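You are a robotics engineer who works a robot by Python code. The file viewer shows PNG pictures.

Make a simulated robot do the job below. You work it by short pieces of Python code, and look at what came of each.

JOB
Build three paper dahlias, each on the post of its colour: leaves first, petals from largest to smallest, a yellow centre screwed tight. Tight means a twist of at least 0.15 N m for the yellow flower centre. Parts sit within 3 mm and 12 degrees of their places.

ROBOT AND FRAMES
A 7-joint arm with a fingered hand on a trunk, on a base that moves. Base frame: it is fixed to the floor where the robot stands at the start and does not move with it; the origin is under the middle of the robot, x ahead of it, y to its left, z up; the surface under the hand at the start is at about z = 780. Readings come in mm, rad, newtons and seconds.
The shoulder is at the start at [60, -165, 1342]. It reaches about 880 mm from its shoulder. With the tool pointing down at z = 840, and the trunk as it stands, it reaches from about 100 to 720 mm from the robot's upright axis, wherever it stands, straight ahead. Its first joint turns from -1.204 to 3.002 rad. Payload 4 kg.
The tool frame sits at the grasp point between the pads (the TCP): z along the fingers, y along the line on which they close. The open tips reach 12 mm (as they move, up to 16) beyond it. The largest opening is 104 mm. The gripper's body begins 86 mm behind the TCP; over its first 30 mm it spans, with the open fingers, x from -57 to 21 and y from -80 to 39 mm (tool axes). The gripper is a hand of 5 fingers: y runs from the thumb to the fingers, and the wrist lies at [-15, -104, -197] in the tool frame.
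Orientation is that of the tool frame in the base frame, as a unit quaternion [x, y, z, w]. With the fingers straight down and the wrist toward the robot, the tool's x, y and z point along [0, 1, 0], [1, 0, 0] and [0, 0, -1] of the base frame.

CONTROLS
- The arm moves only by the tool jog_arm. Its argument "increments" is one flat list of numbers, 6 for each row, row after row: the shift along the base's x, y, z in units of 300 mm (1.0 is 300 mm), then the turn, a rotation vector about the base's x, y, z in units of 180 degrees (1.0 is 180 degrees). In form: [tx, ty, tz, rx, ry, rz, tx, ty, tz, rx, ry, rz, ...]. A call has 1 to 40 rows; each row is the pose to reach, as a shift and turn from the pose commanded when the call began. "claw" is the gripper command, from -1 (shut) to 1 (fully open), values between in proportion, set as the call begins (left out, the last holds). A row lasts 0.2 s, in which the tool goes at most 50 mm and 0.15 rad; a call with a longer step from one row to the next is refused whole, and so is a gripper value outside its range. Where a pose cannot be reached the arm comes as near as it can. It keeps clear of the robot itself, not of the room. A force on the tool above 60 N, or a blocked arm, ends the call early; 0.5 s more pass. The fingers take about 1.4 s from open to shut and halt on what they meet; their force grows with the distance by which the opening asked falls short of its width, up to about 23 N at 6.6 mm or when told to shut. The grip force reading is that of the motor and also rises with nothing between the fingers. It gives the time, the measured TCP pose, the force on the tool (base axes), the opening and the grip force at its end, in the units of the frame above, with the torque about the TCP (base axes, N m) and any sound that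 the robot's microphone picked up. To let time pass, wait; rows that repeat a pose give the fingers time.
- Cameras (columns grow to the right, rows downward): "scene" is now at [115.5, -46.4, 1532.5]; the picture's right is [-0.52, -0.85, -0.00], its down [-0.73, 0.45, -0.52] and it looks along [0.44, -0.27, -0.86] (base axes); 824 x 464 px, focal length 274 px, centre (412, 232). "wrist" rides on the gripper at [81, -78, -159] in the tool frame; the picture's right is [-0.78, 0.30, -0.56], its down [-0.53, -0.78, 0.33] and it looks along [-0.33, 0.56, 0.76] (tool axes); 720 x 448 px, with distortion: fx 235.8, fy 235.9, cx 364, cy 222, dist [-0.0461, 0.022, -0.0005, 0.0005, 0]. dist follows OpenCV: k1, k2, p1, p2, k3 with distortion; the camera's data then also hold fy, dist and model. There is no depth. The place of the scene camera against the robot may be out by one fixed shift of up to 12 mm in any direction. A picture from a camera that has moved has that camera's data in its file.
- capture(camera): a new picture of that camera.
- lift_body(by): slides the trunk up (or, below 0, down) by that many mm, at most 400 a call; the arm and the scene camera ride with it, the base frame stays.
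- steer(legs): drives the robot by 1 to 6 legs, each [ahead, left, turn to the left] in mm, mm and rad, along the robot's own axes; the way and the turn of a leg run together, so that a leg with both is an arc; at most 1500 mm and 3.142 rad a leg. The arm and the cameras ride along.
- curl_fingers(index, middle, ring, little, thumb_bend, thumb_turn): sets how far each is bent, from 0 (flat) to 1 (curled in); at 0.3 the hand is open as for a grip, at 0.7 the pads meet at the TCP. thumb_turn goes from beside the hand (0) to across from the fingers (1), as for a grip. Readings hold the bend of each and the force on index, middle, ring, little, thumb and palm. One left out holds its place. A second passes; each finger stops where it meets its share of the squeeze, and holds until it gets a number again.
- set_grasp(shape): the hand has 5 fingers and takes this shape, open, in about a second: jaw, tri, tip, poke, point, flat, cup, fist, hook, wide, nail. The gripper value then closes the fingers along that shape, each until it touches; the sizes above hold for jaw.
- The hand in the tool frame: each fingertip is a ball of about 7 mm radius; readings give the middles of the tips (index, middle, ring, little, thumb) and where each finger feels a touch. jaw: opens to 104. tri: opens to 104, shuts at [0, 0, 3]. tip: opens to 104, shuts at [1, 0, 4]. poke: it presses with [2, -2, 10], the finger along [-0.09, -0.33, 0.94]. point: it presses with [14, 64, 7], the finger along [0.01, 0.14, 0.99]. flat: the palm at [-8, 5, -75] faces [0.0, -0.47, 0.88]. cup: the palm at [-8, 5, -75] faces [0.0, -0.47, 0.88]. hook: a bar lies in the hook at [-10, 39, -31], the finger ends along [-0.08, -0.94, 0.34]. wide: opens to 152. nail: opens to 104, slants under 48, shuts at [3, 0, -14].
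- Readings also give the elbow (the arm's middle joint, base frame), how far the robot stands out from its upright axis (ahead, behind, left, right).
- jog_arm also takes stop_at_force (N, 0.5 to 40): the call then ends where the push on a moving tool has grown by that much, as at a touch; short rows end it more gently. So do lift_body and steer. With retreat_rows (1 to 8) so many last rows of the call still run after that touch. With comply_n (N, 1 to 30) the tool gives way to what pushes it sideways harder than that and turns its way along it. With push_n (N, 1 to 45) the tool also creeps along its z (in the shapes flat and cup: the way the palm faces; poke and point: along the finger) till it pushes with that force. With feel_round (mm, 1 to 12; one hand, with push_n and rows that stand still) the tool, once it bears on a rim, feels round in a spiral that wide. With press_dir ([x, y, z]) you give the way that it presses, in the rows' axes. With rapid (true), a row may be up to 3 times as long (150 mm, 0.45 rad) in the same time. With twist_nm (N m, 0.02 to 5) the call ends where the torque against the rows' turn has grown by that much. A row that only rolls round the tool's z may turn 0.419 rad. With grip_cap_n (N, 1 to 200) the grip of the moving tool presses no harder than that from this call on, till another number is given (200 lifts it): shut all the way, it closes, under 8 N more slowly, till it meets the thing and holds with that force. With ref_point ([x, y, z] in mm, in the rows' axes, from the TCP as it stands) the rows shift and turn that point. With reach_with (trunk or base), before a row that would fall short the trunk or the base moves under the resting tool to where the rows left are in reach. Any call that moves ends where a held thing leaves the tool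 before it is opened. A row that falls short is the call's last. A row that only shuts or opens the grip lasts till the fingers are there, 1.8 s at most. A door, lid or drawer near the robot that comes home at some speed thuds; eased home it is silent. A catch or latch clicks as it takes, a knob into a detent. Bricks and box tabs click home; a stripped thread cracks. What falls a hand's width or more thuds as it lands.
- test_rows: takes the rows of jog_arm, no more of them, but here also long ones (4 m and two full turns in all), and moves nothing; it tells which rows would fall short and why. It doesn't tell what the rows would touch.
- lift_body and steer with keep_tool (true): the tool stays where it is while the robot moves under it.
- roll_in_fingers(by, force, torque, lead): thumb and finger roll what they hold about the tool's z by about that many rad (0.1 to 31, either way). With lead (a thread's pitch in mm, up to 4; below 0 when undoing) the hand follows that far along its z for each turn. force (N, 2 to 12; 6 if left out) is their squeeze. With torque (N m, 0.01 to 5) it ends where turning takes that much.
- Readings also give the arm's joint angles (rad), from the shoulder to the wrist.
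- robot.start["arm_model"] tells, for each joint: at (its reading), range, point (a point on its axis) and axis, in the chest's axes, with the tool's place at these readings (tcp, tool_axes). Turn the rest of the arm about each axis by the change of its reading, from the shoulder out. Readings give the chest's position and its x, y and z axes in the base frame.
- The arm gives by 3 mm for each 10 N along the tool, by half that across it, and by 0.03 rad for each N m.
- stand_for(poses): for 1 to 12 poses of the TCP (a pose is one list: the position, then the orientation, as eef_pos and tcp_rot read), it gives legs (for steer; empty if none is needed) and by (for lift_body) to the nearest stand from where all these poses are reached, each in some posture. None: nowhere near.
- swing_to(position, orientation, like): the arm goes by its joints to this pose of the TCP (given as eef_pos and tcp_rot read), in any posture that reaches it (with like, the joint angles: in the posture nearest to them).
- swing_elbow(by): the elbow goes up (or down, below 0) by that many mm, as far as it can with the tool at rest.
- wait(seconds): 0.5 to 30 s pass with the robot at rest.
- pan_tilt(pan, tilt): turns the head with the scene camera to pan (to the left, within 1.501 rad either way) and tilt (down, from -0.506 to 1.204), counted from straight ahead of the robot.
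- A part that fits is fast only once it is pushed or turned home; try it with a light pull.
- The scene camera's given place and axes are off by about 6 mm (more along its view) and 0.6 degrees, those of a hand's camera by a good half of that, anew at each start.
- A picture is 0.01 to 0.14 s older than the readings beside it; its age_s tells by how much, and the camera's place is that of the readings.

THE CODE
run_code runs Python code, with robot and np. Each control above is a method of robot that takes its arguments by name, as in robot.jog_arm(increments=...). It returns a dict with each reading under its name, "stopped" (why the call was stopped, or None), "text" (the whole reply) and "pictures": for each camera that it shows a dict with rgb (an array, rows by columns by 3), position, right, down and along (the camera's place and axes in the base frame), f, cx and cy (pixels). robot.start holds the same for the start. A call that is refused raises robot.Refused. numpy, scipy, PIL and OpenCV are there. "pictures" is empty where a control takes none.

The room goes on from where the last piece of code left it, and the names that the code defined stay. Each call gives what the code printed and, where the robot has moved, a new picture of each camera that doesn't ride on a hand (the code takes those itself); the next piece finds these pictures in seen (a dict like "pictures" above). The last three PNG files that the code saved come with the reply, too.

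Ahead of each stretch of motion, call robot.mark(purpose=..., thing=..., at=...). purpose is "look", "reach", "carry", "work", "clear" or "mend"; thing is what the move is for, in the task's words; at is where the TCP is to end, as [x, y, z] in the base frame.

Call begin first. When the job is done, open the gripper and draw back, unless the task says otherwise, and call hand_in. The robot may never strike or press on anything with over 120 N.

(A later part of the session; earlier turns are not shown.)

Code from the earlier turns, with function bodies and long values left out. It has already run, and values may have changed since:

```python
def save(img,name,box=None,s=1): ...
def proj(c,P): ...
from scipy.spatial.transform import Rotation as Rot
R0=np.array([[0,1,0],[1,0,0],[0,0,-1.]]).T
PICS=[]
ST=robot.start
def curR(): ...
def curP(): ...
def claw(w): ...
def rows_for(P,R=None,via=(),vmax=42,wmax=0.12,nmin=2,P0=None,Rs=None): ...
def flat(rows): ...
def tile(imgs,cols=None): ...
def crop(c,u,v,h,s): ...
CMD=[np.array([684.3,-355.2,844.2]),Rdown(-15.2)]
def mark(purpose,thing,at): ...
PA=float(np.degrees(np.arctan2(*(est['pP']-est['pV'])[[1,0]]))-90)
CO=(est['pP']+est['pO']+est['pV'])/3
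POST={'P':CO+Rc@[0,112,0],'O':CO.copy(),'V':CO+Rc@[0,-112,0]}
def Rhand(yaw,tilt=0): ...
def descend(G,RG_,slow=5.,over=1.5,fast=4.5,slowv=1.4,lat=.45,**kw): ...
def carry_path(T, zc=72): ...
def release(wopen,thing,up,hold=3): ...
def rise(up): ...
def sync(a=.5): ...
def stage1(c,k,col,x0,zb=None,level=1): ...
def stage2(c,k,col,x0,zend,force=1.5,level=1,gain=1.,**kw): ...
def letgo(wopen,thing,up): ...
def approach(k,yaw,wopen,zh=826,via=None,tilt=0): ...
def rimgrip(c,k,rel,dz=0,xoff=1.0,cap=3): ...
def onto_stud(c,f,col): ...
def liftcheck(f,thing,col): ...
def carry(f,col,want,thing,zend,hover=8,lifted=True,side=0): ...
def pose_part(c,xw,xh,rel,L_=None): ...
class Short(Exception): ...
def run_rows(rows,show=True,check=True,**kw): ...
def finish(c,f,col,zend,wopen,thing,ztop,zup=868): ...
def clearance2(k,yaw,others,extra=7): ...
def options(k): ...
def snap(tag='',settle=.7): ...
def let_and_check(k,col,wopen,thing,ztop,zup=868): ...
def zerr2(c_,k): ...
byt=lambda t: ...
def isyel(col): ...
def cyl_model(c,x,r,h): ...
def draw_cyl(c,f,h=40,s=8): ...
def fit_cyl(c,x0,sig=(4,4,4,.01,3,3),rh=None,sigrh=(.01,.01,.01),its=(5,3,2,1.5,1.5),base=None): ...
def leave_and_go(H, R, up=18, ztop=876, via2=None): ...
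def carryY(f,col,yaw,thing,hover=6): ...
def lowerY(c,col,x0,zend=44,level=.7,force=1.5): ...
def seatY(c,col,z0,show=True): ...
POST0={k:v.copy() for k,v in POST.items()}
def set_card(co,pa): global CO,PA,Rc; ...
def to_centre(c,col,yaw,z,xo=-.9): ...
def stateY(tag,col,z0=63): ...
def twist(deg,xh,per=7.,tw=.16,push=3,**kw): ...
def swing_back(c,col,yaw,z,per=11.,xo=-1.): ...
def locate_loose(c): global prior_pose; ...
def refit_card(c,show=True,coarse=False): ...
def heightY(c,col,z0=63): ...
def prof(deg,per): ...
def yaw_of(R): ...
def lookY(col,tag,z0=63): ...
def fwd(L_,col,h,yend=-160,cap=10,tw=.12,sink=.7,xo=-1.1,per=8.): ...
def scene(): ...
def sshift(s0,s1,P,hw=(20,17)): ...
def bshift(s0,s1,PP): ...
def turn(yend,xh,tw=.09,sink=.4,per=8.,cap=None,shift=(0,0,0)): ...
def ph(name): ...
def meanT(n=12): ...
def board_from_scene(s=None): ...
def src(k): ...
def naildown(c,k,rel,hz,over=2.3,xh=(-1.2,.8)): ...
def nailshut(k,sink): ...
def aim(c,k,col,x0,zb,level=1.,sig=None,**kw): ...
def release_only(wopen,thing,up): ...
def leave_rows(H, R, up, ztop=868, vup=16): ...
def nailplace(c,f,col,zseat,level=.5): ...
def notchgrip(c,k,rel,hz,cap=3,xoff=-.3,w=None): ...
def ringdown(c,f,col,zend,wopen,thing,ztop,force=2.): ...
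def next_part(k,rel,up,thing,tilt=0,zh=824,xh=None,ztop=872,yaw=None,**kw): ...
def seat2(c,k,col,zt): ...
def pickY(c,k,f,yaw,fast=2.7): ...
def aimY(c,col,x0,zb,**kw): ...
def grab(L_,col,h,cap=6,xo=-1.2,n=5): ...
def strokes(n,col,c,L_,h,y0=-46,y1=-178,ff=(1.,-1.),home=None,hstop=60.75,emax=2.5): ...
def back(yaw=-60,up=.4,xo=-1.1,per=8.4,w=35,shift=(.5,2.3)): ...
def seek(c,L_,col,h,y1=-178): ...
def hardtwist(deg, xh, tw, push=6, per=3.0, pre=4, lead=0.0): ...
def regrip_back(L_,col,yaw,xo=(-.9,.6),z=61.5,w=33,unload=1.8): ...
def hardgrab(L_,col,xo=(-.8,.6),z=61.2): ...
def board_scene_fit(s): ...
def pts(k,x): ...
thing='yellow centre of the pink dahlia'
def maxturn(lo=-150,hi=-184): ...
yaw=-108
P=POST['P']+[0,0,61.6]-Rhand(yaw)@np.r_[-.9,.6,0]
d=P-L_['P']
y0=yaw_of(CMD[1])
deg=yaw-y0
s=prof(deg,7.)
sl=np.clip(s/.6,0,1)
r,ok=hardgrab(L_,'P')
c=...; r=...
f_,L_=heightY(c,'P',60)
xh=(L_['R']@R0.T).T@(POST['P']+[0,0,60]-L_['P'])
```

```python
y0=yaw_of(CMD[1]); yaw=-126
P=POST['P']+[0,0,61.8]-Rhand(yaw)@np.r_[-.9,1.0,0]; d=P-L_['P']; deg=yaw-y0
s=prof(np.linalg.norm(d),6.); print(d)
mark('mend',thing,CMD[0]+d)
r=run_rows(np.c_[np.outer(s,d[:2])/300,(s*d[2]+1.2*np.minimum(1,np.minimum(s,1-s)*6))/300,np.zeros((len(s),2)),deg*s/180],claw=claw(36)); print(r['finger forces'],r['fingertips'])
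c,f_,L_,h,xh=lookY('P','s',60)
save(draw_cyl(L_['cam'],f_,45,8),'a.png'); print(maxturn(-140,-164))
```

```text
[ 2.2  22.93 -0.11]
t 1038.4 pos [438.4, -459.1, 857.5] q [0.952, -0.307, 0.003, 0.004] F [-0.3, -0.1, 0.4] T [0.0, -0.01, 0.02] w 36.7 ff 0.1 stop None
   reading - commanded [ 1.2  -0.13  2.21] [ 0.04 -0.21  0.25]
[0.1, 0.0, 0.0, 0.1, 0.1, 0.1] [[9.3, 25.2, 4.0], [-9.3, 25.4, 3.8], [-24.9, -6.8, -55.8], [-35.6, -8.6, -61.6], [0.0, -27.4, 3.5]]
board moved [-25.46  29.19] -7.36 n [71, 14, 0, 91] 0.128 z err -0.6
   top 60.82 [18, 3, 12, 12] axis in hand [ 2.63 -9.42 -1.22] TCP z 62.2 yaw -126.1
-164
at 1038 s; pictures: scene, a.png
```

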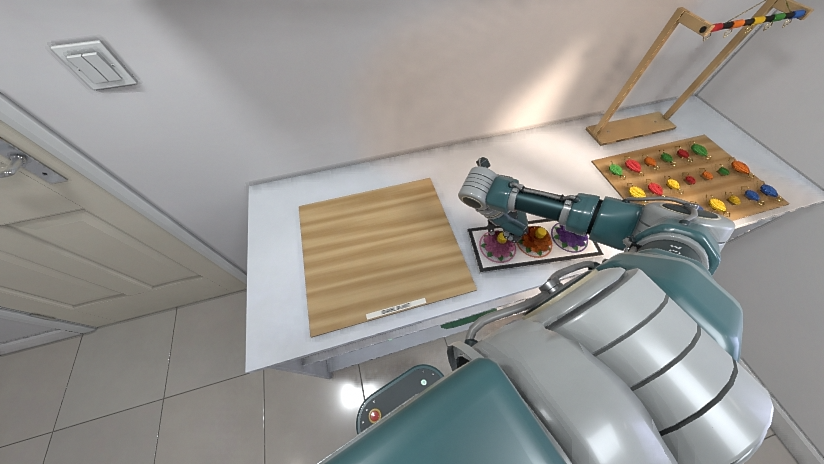

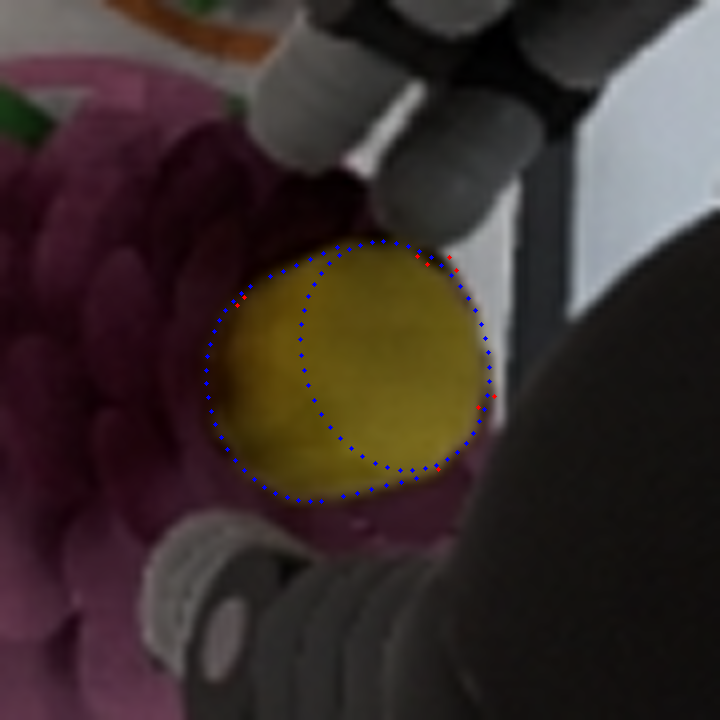

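```python
yaw=yaw_of(CMD[1])
P=POST['P']+[0,0,61.6]-Rhand(yaw)@np.r_[-.9,1.0,0]; d=P-L_['P']; s=prof(np.linalg.norm(d),4.); print(d)
r=run_rows(np.c_[np.outer(s,d)/300,np.zeros((len(s),3))]); print(r['finger forces'])
c,f_,L_,h,xh=lookY('P','s',60)
save(draw_cyl(L_['cam'],f_,45,8),'a.png')
```

```text
[-10.5    3.26  -0.55]
t 1039.6 pos [426.5, -456.4, 855.0] q [0.951, -0.308, 0.003, 0.004] F [0.5, -0.3, 0.2] T [-0.02, 0.04, 0.0] w 35.9 ff 0.1 stop None
   reading - commanded [-0.2  -0.69  0.26] [ 0.04 -0.21  0.11]
[0.1, 0.1, 0.0, 0.0, 0.0, 0.0]
board moved [-25.69  28.52] -7.39 n [74, 21, 0, 101] 0.149 z err 0.5
   top 61.51 [12, 0, 7, 9] axis in hand [-0.88  1.67 -0.26] TCP z 61.8 yaw -126.1
at 1040 s; pictures: scene, a.png
```

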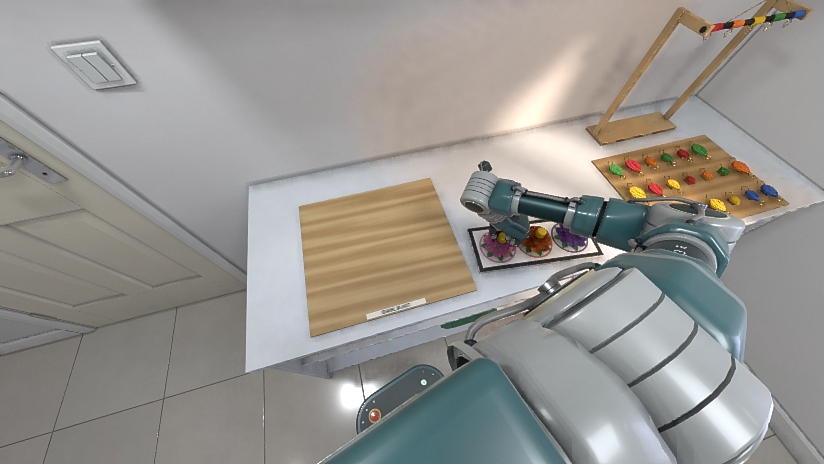

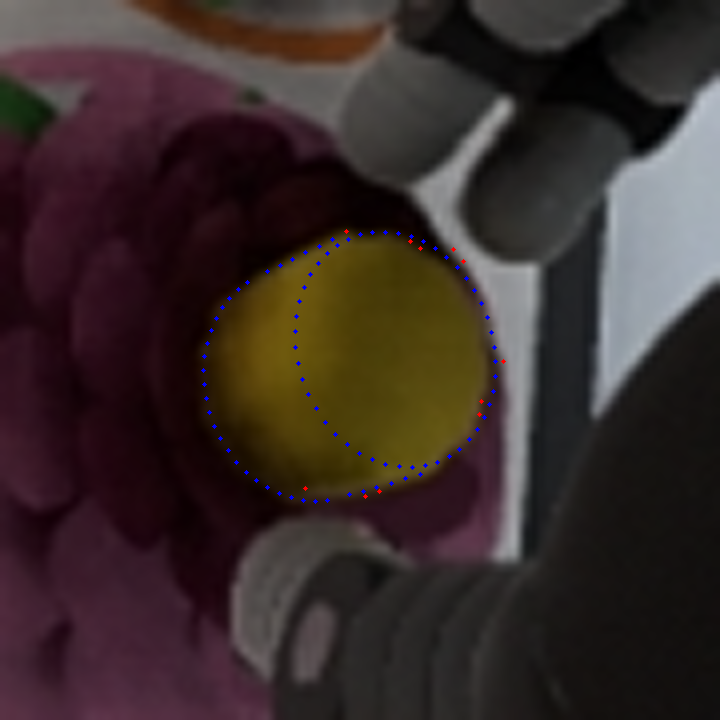

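```python
mark('work',thing,POST['P']+[0,0,61])
r,ok=hardgrab(L_,'P',xo=(-.8,1.0))
if ok:
    r=hardtwist(11,[-.8,.6],tw=.26,push=7,pre=3,lead=-.5,per=2.5)
    for i in range(3):
        if r['stopped'] or r['torque'][2]>=.195: break
        r=hardtwist(5,[-.8,0],tw=.12,push=7,pre=0,lead=-.3,per=2.5)
    mark('clear',thing,CMD[0]+[0,0,2.4])
    r2=run_rows([[0,0,z/300,0,0,0] for z in(1.8,2.4,2.4)],check=False,claw=claw(40),grip_cap_n=200); print(r2['finger forces'])
    CMD[0]=curP(); CMD[1]=curR()
    c,f_,L_,h,xh=lookY('P','s',60)
    save(c['rgb'],'b.png'); save(draw_cyl(L_['cam'],f_,45,8),'a.png'); print(POST)
```

```text
t 1041.8 grab [ 0.6 -0.3 -0.6] [10.5, 11.3, 0.1, 0.1, 21.8, 0.0] 16.4 [0.01, -0.01, 0.01] [[8.7, 11.0, 3.6], [-5.3, 11.0, 3.6], None, None, [0.3, -12.3, 1.9]]
t 1043.8 turned -11 F [0.4, -1.5, 8.2] T [-0.04, 0.02, 0.08] [14.2, 12.2, 0.1, 0.1, 22.7, 0.0] w 16.8 None 
 [[6.8, 11.2, 4.1], [-6.4, 11.4, 3.0], None, None, [-0.3, -12.0, 1.6]]
t 1044.8 turned -5 F [2.3, -0.2, 7.3] T [-0.09, -0.03, 0.17] [16.5, 11.4, 0.1, 0.1, 23.5, 0.1] w 16.5 None 
 [[6.8, 11.9, 4.2], [-6.1, 12.3, 3.3], None, None, [-1.4, -12.3, 1.5]]
t 1045.7 turned -5 F [1.7, -1.9, 7.7] T [-0.1, 0.0, 0.34] [18.0, 10.8, 0.0, 0.0, 24.4, 0.0] w 16.4 None 
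 [[8.2, 11.4, 4.3], [-6.1, 10.9, 4.4], None, None, [-2.2, -12.0, 2.1]]
t 1046.9 pos [425.7, -454.3, 852.6] q [0.88, -0.474, 0.001, 0.005] F [0.1, 0.2, -0.9] T [-0.02, 0.02, 0.0] w 42.3 ff 0.1 stop None
   reading - commanded [-0.61  0.58 -1.5 ] [-0.02 -0.06  0.38]
[0.1, 0.0, 0.0, 0.0, 0.1, 0.1]
board moved [-26.74  31.73] -8.46 n [87, 22, 0, 94] 0.148 z err -0.9
   top 60.21 [22, 7, 14, 12] axis in hand [-3.23  1.71  2.23] TCP z 58.0 yaw -146.8
{'P': array([ 428.45, -454.93,  794.45]), 'O': array([ 383.91, -557.7 ,  794.45]), 'V': array([ 339.38, -660.46,  794.45])}
at 1047 s; pictures: scene, b.png, a.png
```

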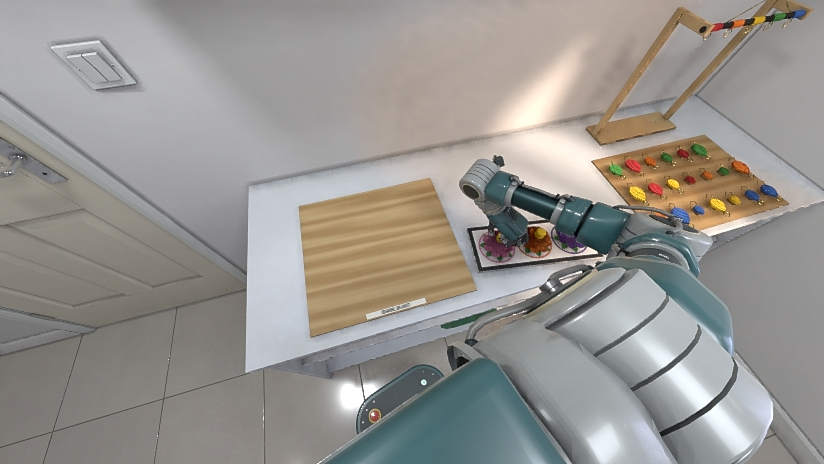

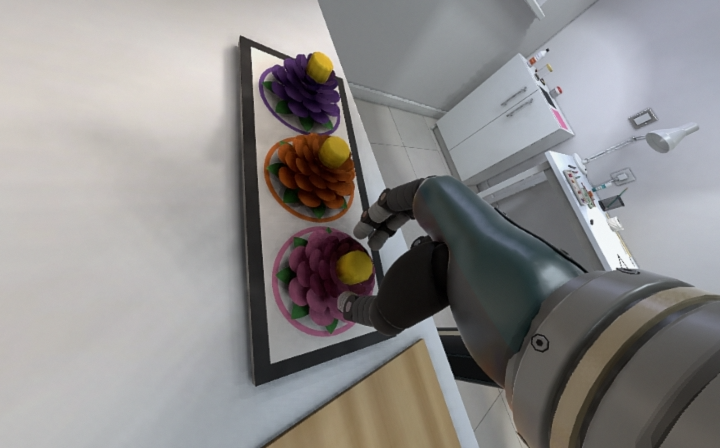

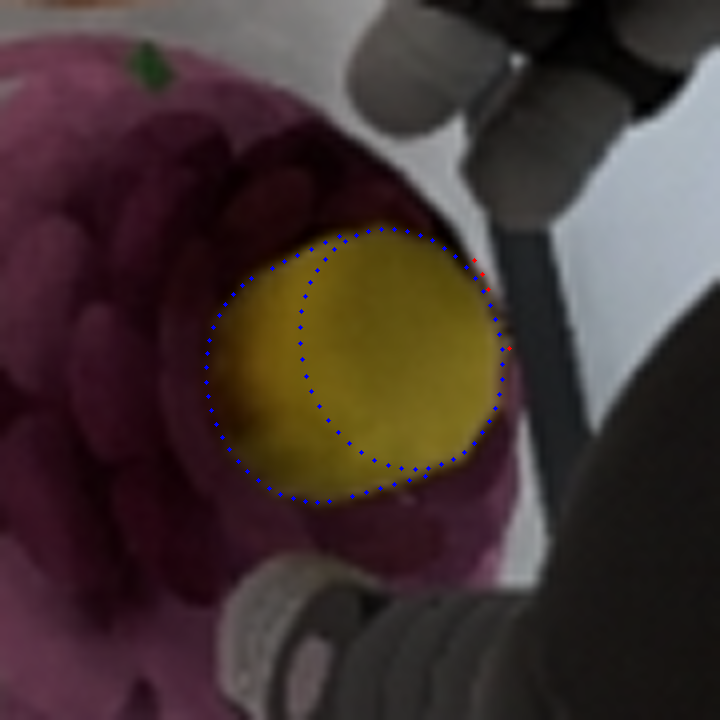

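```python
yaw=-100
T=POST['V']+[0,0,76]-Rhand(yaw)@np.r_[-1.1,0,0]+(CMD[0]-L_['P']); P0=CMD[0].copy(); d=T-P0; L=np.linalg.norm(d[:2])
up=18; P1=P0+[0,0,up]
via=[np.r_[(P0+d*.2)[:2],CO[2]+90],np.r_[(P0+d*.8)[:2],CO[2]+90]]
rr=rows_for(T,Rhand(yaw)@R0,via,P0=P1,Rs=CMD[1]); rr[:,2]+=up/300
rows=np.r_[[[0,0,z/300,0,0,0] for z in(2,8,up)],rr]
end=rows[-1].copy(); end[:3]+=np.array([42,-37,-15])/300
print(robot.test_rows(increments=flat(np.r_[rows,[end]]))['text'].split('\n')[0])
mark('mend','board with the three posts',POST['V']+[0,0,61.6])
r=run_rows(rows,claw=claw(38)); print(r['joint angles'])
c,f_,L_,h,xh=lookY('V','s',60)
save(c['rgb'],'b.png'); save(draw_cyl(L_['cam'],f_,45,8),'a.png'); print({k:POST[k]-POST0[k] for k in POST})
```

```text
every row is in reach
t 1049.9 pos [341.8, -660.8, 870.0] q [0.996, -0.089, -0.003, -0.004] F [0.2, -0.1, 0.1] T [-0.02, 0.04, -0.03] w 35.8 ff 0.0 stop None
   reading - commanded [ 1.71 -0.25 -0.59] [ 0.49  0.3  -0.21]
[-0.489, 1.812, -0.712, 1.62, 0.843, -0.702, 2.51]
board moved [-27.47  32.24] -8.35 n [67, 28, 0, 72] 0.126 z err -0.3
   top 60.43 [22, 7, 16, 11] axis in hand [ -1.27  -1.44 -15.89] TCP z 76.3 yaw -100.3
{'P': array([-12.05,  26.88,   0.  ]), 'O': array([-27.47,  32.24,   0.  ]), 'V': array([-42.88,  37.59,   0.  ])}
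at 1050 s; pictures: scene, b.png, a.png
```

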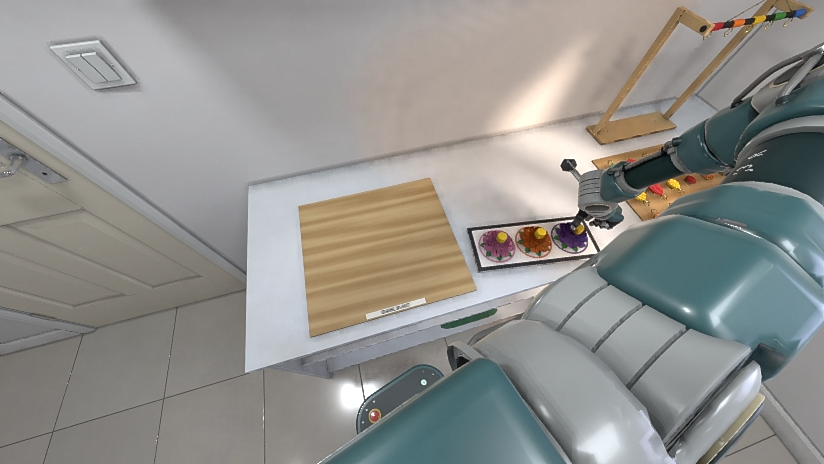

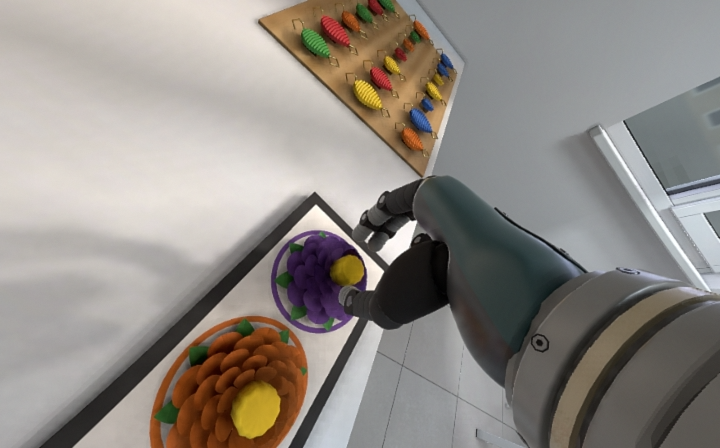

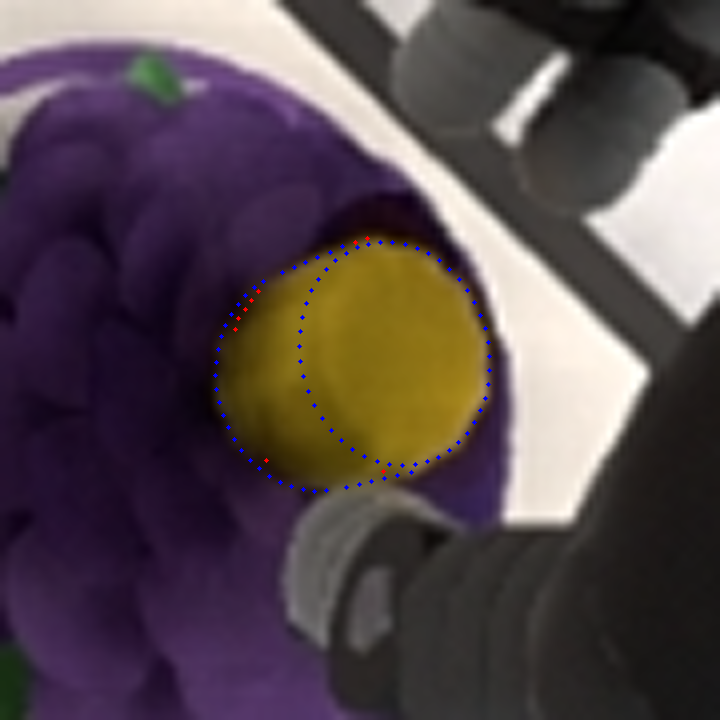

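```python
d=POST['V']+[0,0,61.8]-(L_['R']@R0.T)@[-1.1,.3,0]-L_['P']
r=descend(CMD[0]+d,CMD[1],slow=2.5,over=0,fast=4.,stop_at_force=3); print(r['finger forces'])
c,f_,L_,h,xh=lookY('V','s',60)
if not r['stopped'] and np.linalg.norm(xh[:2]-[-1.1,0])<3.5:
    r,ok=grab(L_,'V',60.2,cap=12)
    if ok:
        d=(POST0['V']-POST['V']); d[2]=0; print(d)
        mark('mend','board with the three posts',CMD[0]+d)
        s=prof(np.linalg.norm(d),5)
        r=run_rows(np.c_[np.outer(s,d/300),np.zeros((len(s),2)),5*s/180],stop_at_force=14); print(r['finger forces'],r.get('touch'))
        V_new=POST['V']+d; pa=PA+7
        set_card((V_new+Rot.from_euler('z',pa,degrees=True).as_matrix()@[0,112,0])[:2],pa)
        c=snap('dragged',.3); refit_card(c,coarse=True)
        c,f_,L_,h,xh=lookY('V','s',60)
save(c['rgb'],'b.png'); save(draw_cyl(L_['cam'],f_,45,8),'a.png'); print({k:POST[k]-POST0[k] for k in POST})
```

```text
t 1051.5 pos [339.4, -660.5, 856.9] q [0.996, -0.091, -0.002, -0.003] F [0.2, 0.0, 0.2] T [-0.02, 0.03, -0.02] w 35.8 ff 0.1 stop None
   reading - commanded [ 1.01 -0.55  0.83] [ 0.36  0.2  -0.44]
[0.0, 0.0, 0.0, 0.0, 0.0, 0.0]
board moved [-27.29  32.49] -8.37 n [65, 26, 0, 64] 0.133 z err -0.1
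   top 60.71 [17, 9, 21, 11] axis in hand [-1.59  0.73 -2.06] TCP z 62.8 yaw -100.4
t 1053.0 grab [ 0.8  0.3 -1.4] [4.8, 3.5, 0.0, 0.0, 8.4, 0.0] 17.7 
[ 42.72 -37.85   0.  ]
t 1055.8 pos [382.3, -698.2, 854.4] q [0.999, -0.047, -0.002, -0.002] F [-0.8, 1.7, 1.4] T [-0.02, 0.0, 0.04] w 16.7 ff 8.4 stop None
   reading - commanded [ 0.55 -0.61 -0.57] [ 0.24  0.22 -0.39]
[5.0, 5.0, 0.0, 0.1, 9.0, 0.0] [[5.3, 9.3, 2.9], [-7.1, 11.6, 4.5], None, None, [-2.6, -12.3, 2.8]]
board moved [-4.3   0.74] 0.9 n [62, 24, 0, 59] 0.124 z err -0.3
board moved [-4.28  0.73] 0.89 n [62, 26, 0, 59] 0.124 z err -0.3
   top 59.98 [15, 1, 14, 3] axis in hand [-1.36 -2.12 -0.75] TCP z 60.7 yaw -95.4
{'P': array([-5.97,  1.17,  0.  ]), 'O': array([-4.28,  0.73,  0.  ]), 'V': array([-2.59,  0.29,  0.  ])}
at 1056 s; pictures: scene, b.png, a.png
```

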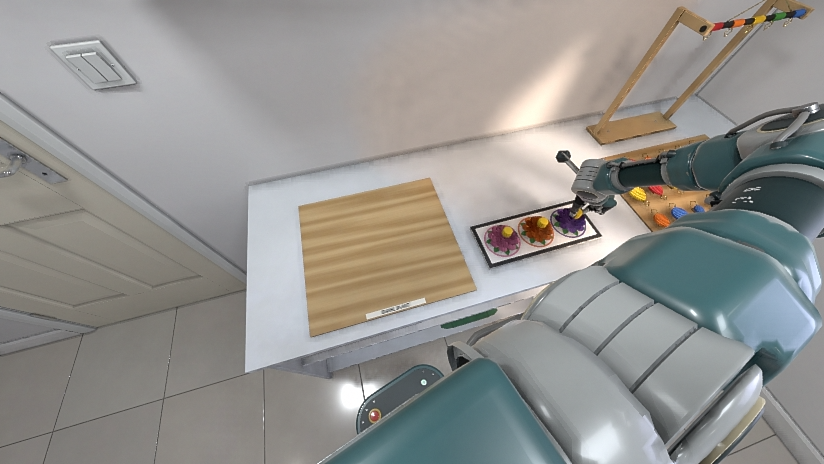

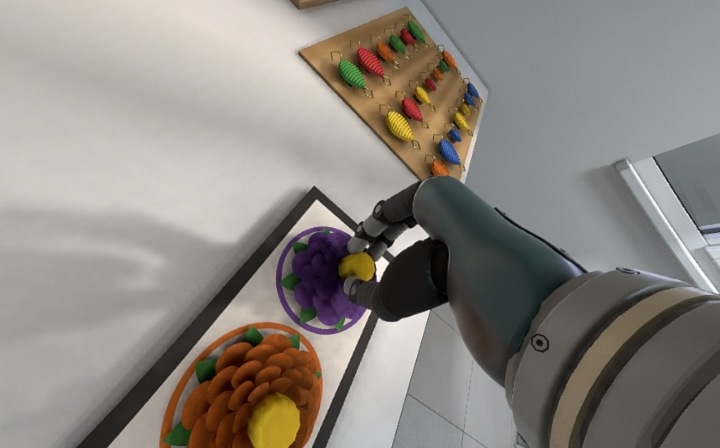

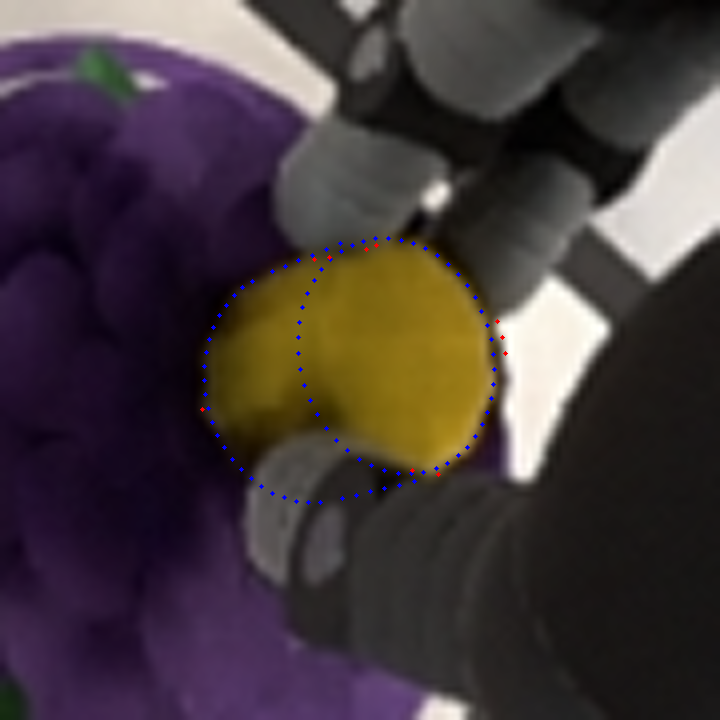

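```python
print(type(PICS),len(PICS))
it=PICS.values() if isinstance(PICS,dict) else PICS
for p in it:
    s=p.get('st')
    if s and s['torque'][2]>.085:
        print(s['clock'],p.get('tag'),np.round(s['eef_pos'],1),'z over card',round(s['eef_pos'][2]-CO[2],1),'T',s['torque'],'F',s['contact_force'],s['finger forces'],s.get('touch'))
```

```text
<class 'list'> 293
438.7 s [ 384.5 -697.1  856.4] z over card 62.0 T [0.03, 0.01, 0.11] F [-0.4, -0.5, -0.7] [11.1, 12.4, 0.0, 0.0, 19.1, 0.0] [[7.2, 11.6, 3.0], [-6.4, 14.1, 4.0], None, None, [0.2, -11.3, 2.7]]
439.7 s [ 382.6 -699.5  854.4] z over card 60.0 T [0.02, 0.01, 0.14] F [-0.5, 2.6, 5.9] [11.1, 13.4, 0.0, 0.1, 21.8, 0.0] [[5.4, 11.7, 2.8], [-5.9, 13.9, 3.8], None, None, [1.8, -11.0, 3.1]]
443.1 s [ 383.9 -700.1  854.5] z over card 60.1 T [0.04, 0.02, 0.21] F [0.9, -0.8, 5.0] [12.0, 14.5, 0.0, 0.0, 21.9, 0.0] [[6.0, 10.9, 2.9], [-6.5, 13.8, 4.0], None, None, [-0.6, -11.4, 3.3]]
708.8 s [ 428.5 -576.5  855. ] z over card 60.6 T [0.01, 0.04, 0.12] F [1.9, 0.8, 4.3] [11.7, 11.5, 0.0, 0.0, 23.3, 0.1] [[7.4, 10.0, 2.6], [-8.2, 11.2, 3.9], None, None, [-0.4, -13.6, 3.6]]
710.7 s [ 427.5 -576.3  854.6] z over card 60.2 T [-0.02, 0.03, 0.14] F [0.4, -1.0, 6.2] [12.9, 13.2, 0.0, 0.0, 23.2, 0.0] [[6.0, 11.1, 3.8], [-8.2, 11.2, 4.0], None, None, [0.0, -13.5, 2.6]]
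713.4 s [ 426.7 -574.4  855.6] z over card 61.2 T [0.02, 0.06, 0.16] F [-1.4, -1.6, 6.8] [13.0, 14.1, 0.0, 0.1, 20.3, 0.0] [[5.6, 9.8, 3.5], [-6.5, 12.0, 4.6], None, None, [0.6, -12.8, 3.1]]
723.8 s [ 425.6 -571.1  853.6] z over card 59.2 T [-0.03, 0.04, 0.21] F [0.7, -0.3, 1.5] [13.4, 12.8, 0.0, 0.0, 24.1, 0.0] [[7.8, 8.9, 4.3], [-5.5, 11.4, 3.8], None, None, [1.5, -12.7, 3.0]]
735.8 s [ 378.9 -671.5  854.7] z over card 60.3 T [-0.06, 0.02, 0.24] F [0.2, 0.1, 2.6] [17.1, 11.2, 0.0, 0.0, 21.5, 0.0] [[5.8, 11.6, 4.1], [-7.9, 12.8, 3.8], None, None, [-0.2, -12.1, 1.4]]
1014.4 s [ 437.2 -481.1  855.1] z over card 60.7 T [-0.03, 0.02, 0.15] F [1.1, -1.4, 5.4] [13.6, 10.5, 0.0, 0.0, 23.9, 0.0] [[6.6, 10.6, 3.6], [-6.9, 10.7, 3.9], None, None, [0.2, -12.7, 2.8]]
at 1056 s; pictures: none, as the robot has not moved
```

```python
sync(.5); P0=CMD[0].copy(); up=24; P1=P0+[0,0,up]
H=np.array([440.,-430.,960.]); R=Rhand(-105)@R0
rr=rows_for(H,R,[P1+[5,20,35],P1+[30,130,72]],P0=P1,Rs=CMD[1]); rr[:,2]+=up/300
print(robot.test_rows(increments=flat(np.r_[[[0,0,up/300,0,0,0]],rr]))['text'].split('\n')[0])
mark('clear','board with the three finished dahlias',H)
r=run_rows([[0,0,z/300,0,0,0] for z in(.5,1,1,4,12,up)],claw=claw(44),grip_cap_n=200); print(r['finger forces'])
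rr[:,2]-=up/300
r=run_rows(rr,claw=1); print(r['finger forces'],r['width'])
c=snap('final',.5); refit_card(c); print({k:POST[k]-POST0[k] for k in POST})
for col in 'POV':
    f_,L_=heightY(c,col,60); print(col,round(f_['x'][2]-CO[2],2),f_['n'])
save(c['rgb'],'b.png')
ims=[crop(c,*np.round(proj(L_['cam'],POST[col]+[0,0,30])[0]).astype(int),55,6) for col in 'POV']
save(tile(ims),'a.png')
```

```text
every row is in reach
t 1058.9 pos [382.9, -697.5, 877.6] q [0.999, -0.047, -0.001, -0.002] F [-0.2, 0.2, 0.1] T [0.03, -0.01, -0.01] w 43.2 ff 0.0 stop None
   reading - commanded [ 0.88  0.4  -1.09] [ 0.11 -0.   -0.19]
[0.0, 0.0, 0.1, 0.0, 0.1, 0.0]
t 1061.7 pos [439.3, -429.6, 961.5] q [0.991, -0.13, 0.001, 0.0] F [-0.4, 0.0, -0.2] T [0.01, -0.01, 0.01] w 101.8 ff 0.1 stop None
   reading - commanded [-0.7  0.4  1.5] [-0.01 -0.11  0.05]
[0.0, 0.0, 0.0, 0.1, 0.0, 0.0] 101.8
board moved [-3.89 -0.69] 0.67 n [85, 21, 0, 124] 0.159 z err 0.5
{'P': array([-5.16, -0.36,  0.  ]), 'O': array([-3.89, -0.69,  0.  ]), 'V': array([-2.62, -1.02,  0.  ])}
P 60.68 [25, 15, 13, 12]
O 60.39 [20, 16, 12, 12]
V 59.38 [23, 17, 21, 6]
at 1062 s; pictures: scene, b.png, a.png
```

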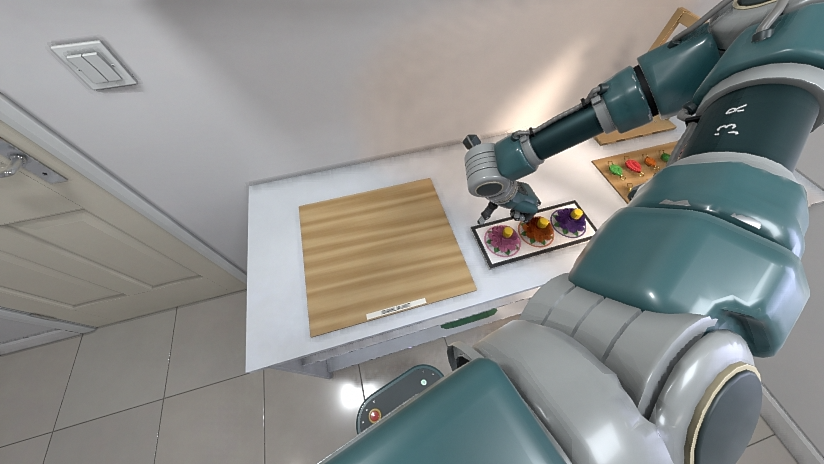

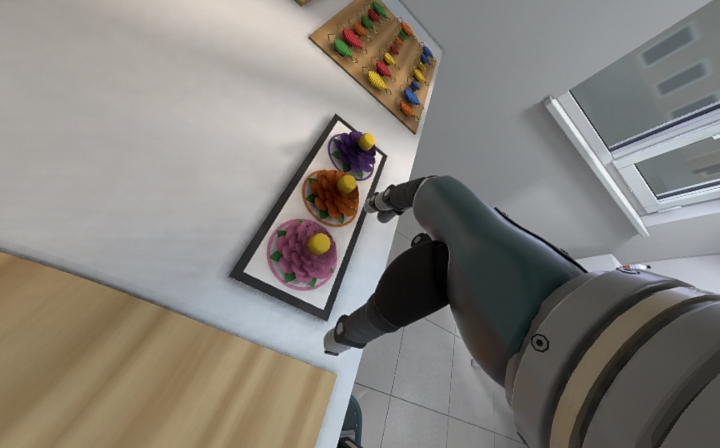

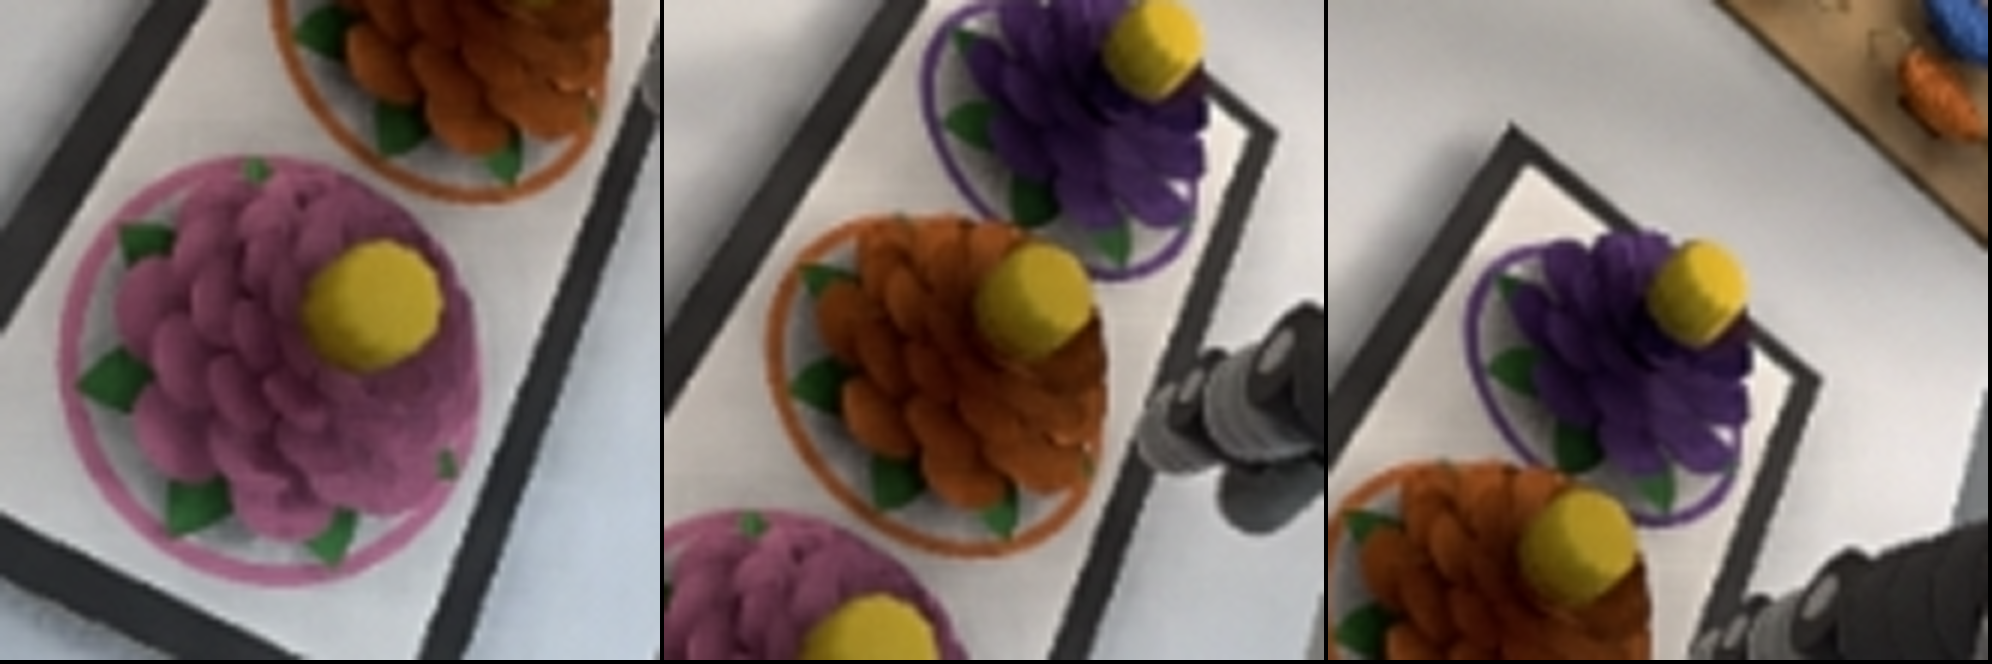

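Request:
hand_in()

```text
Handed in.
```

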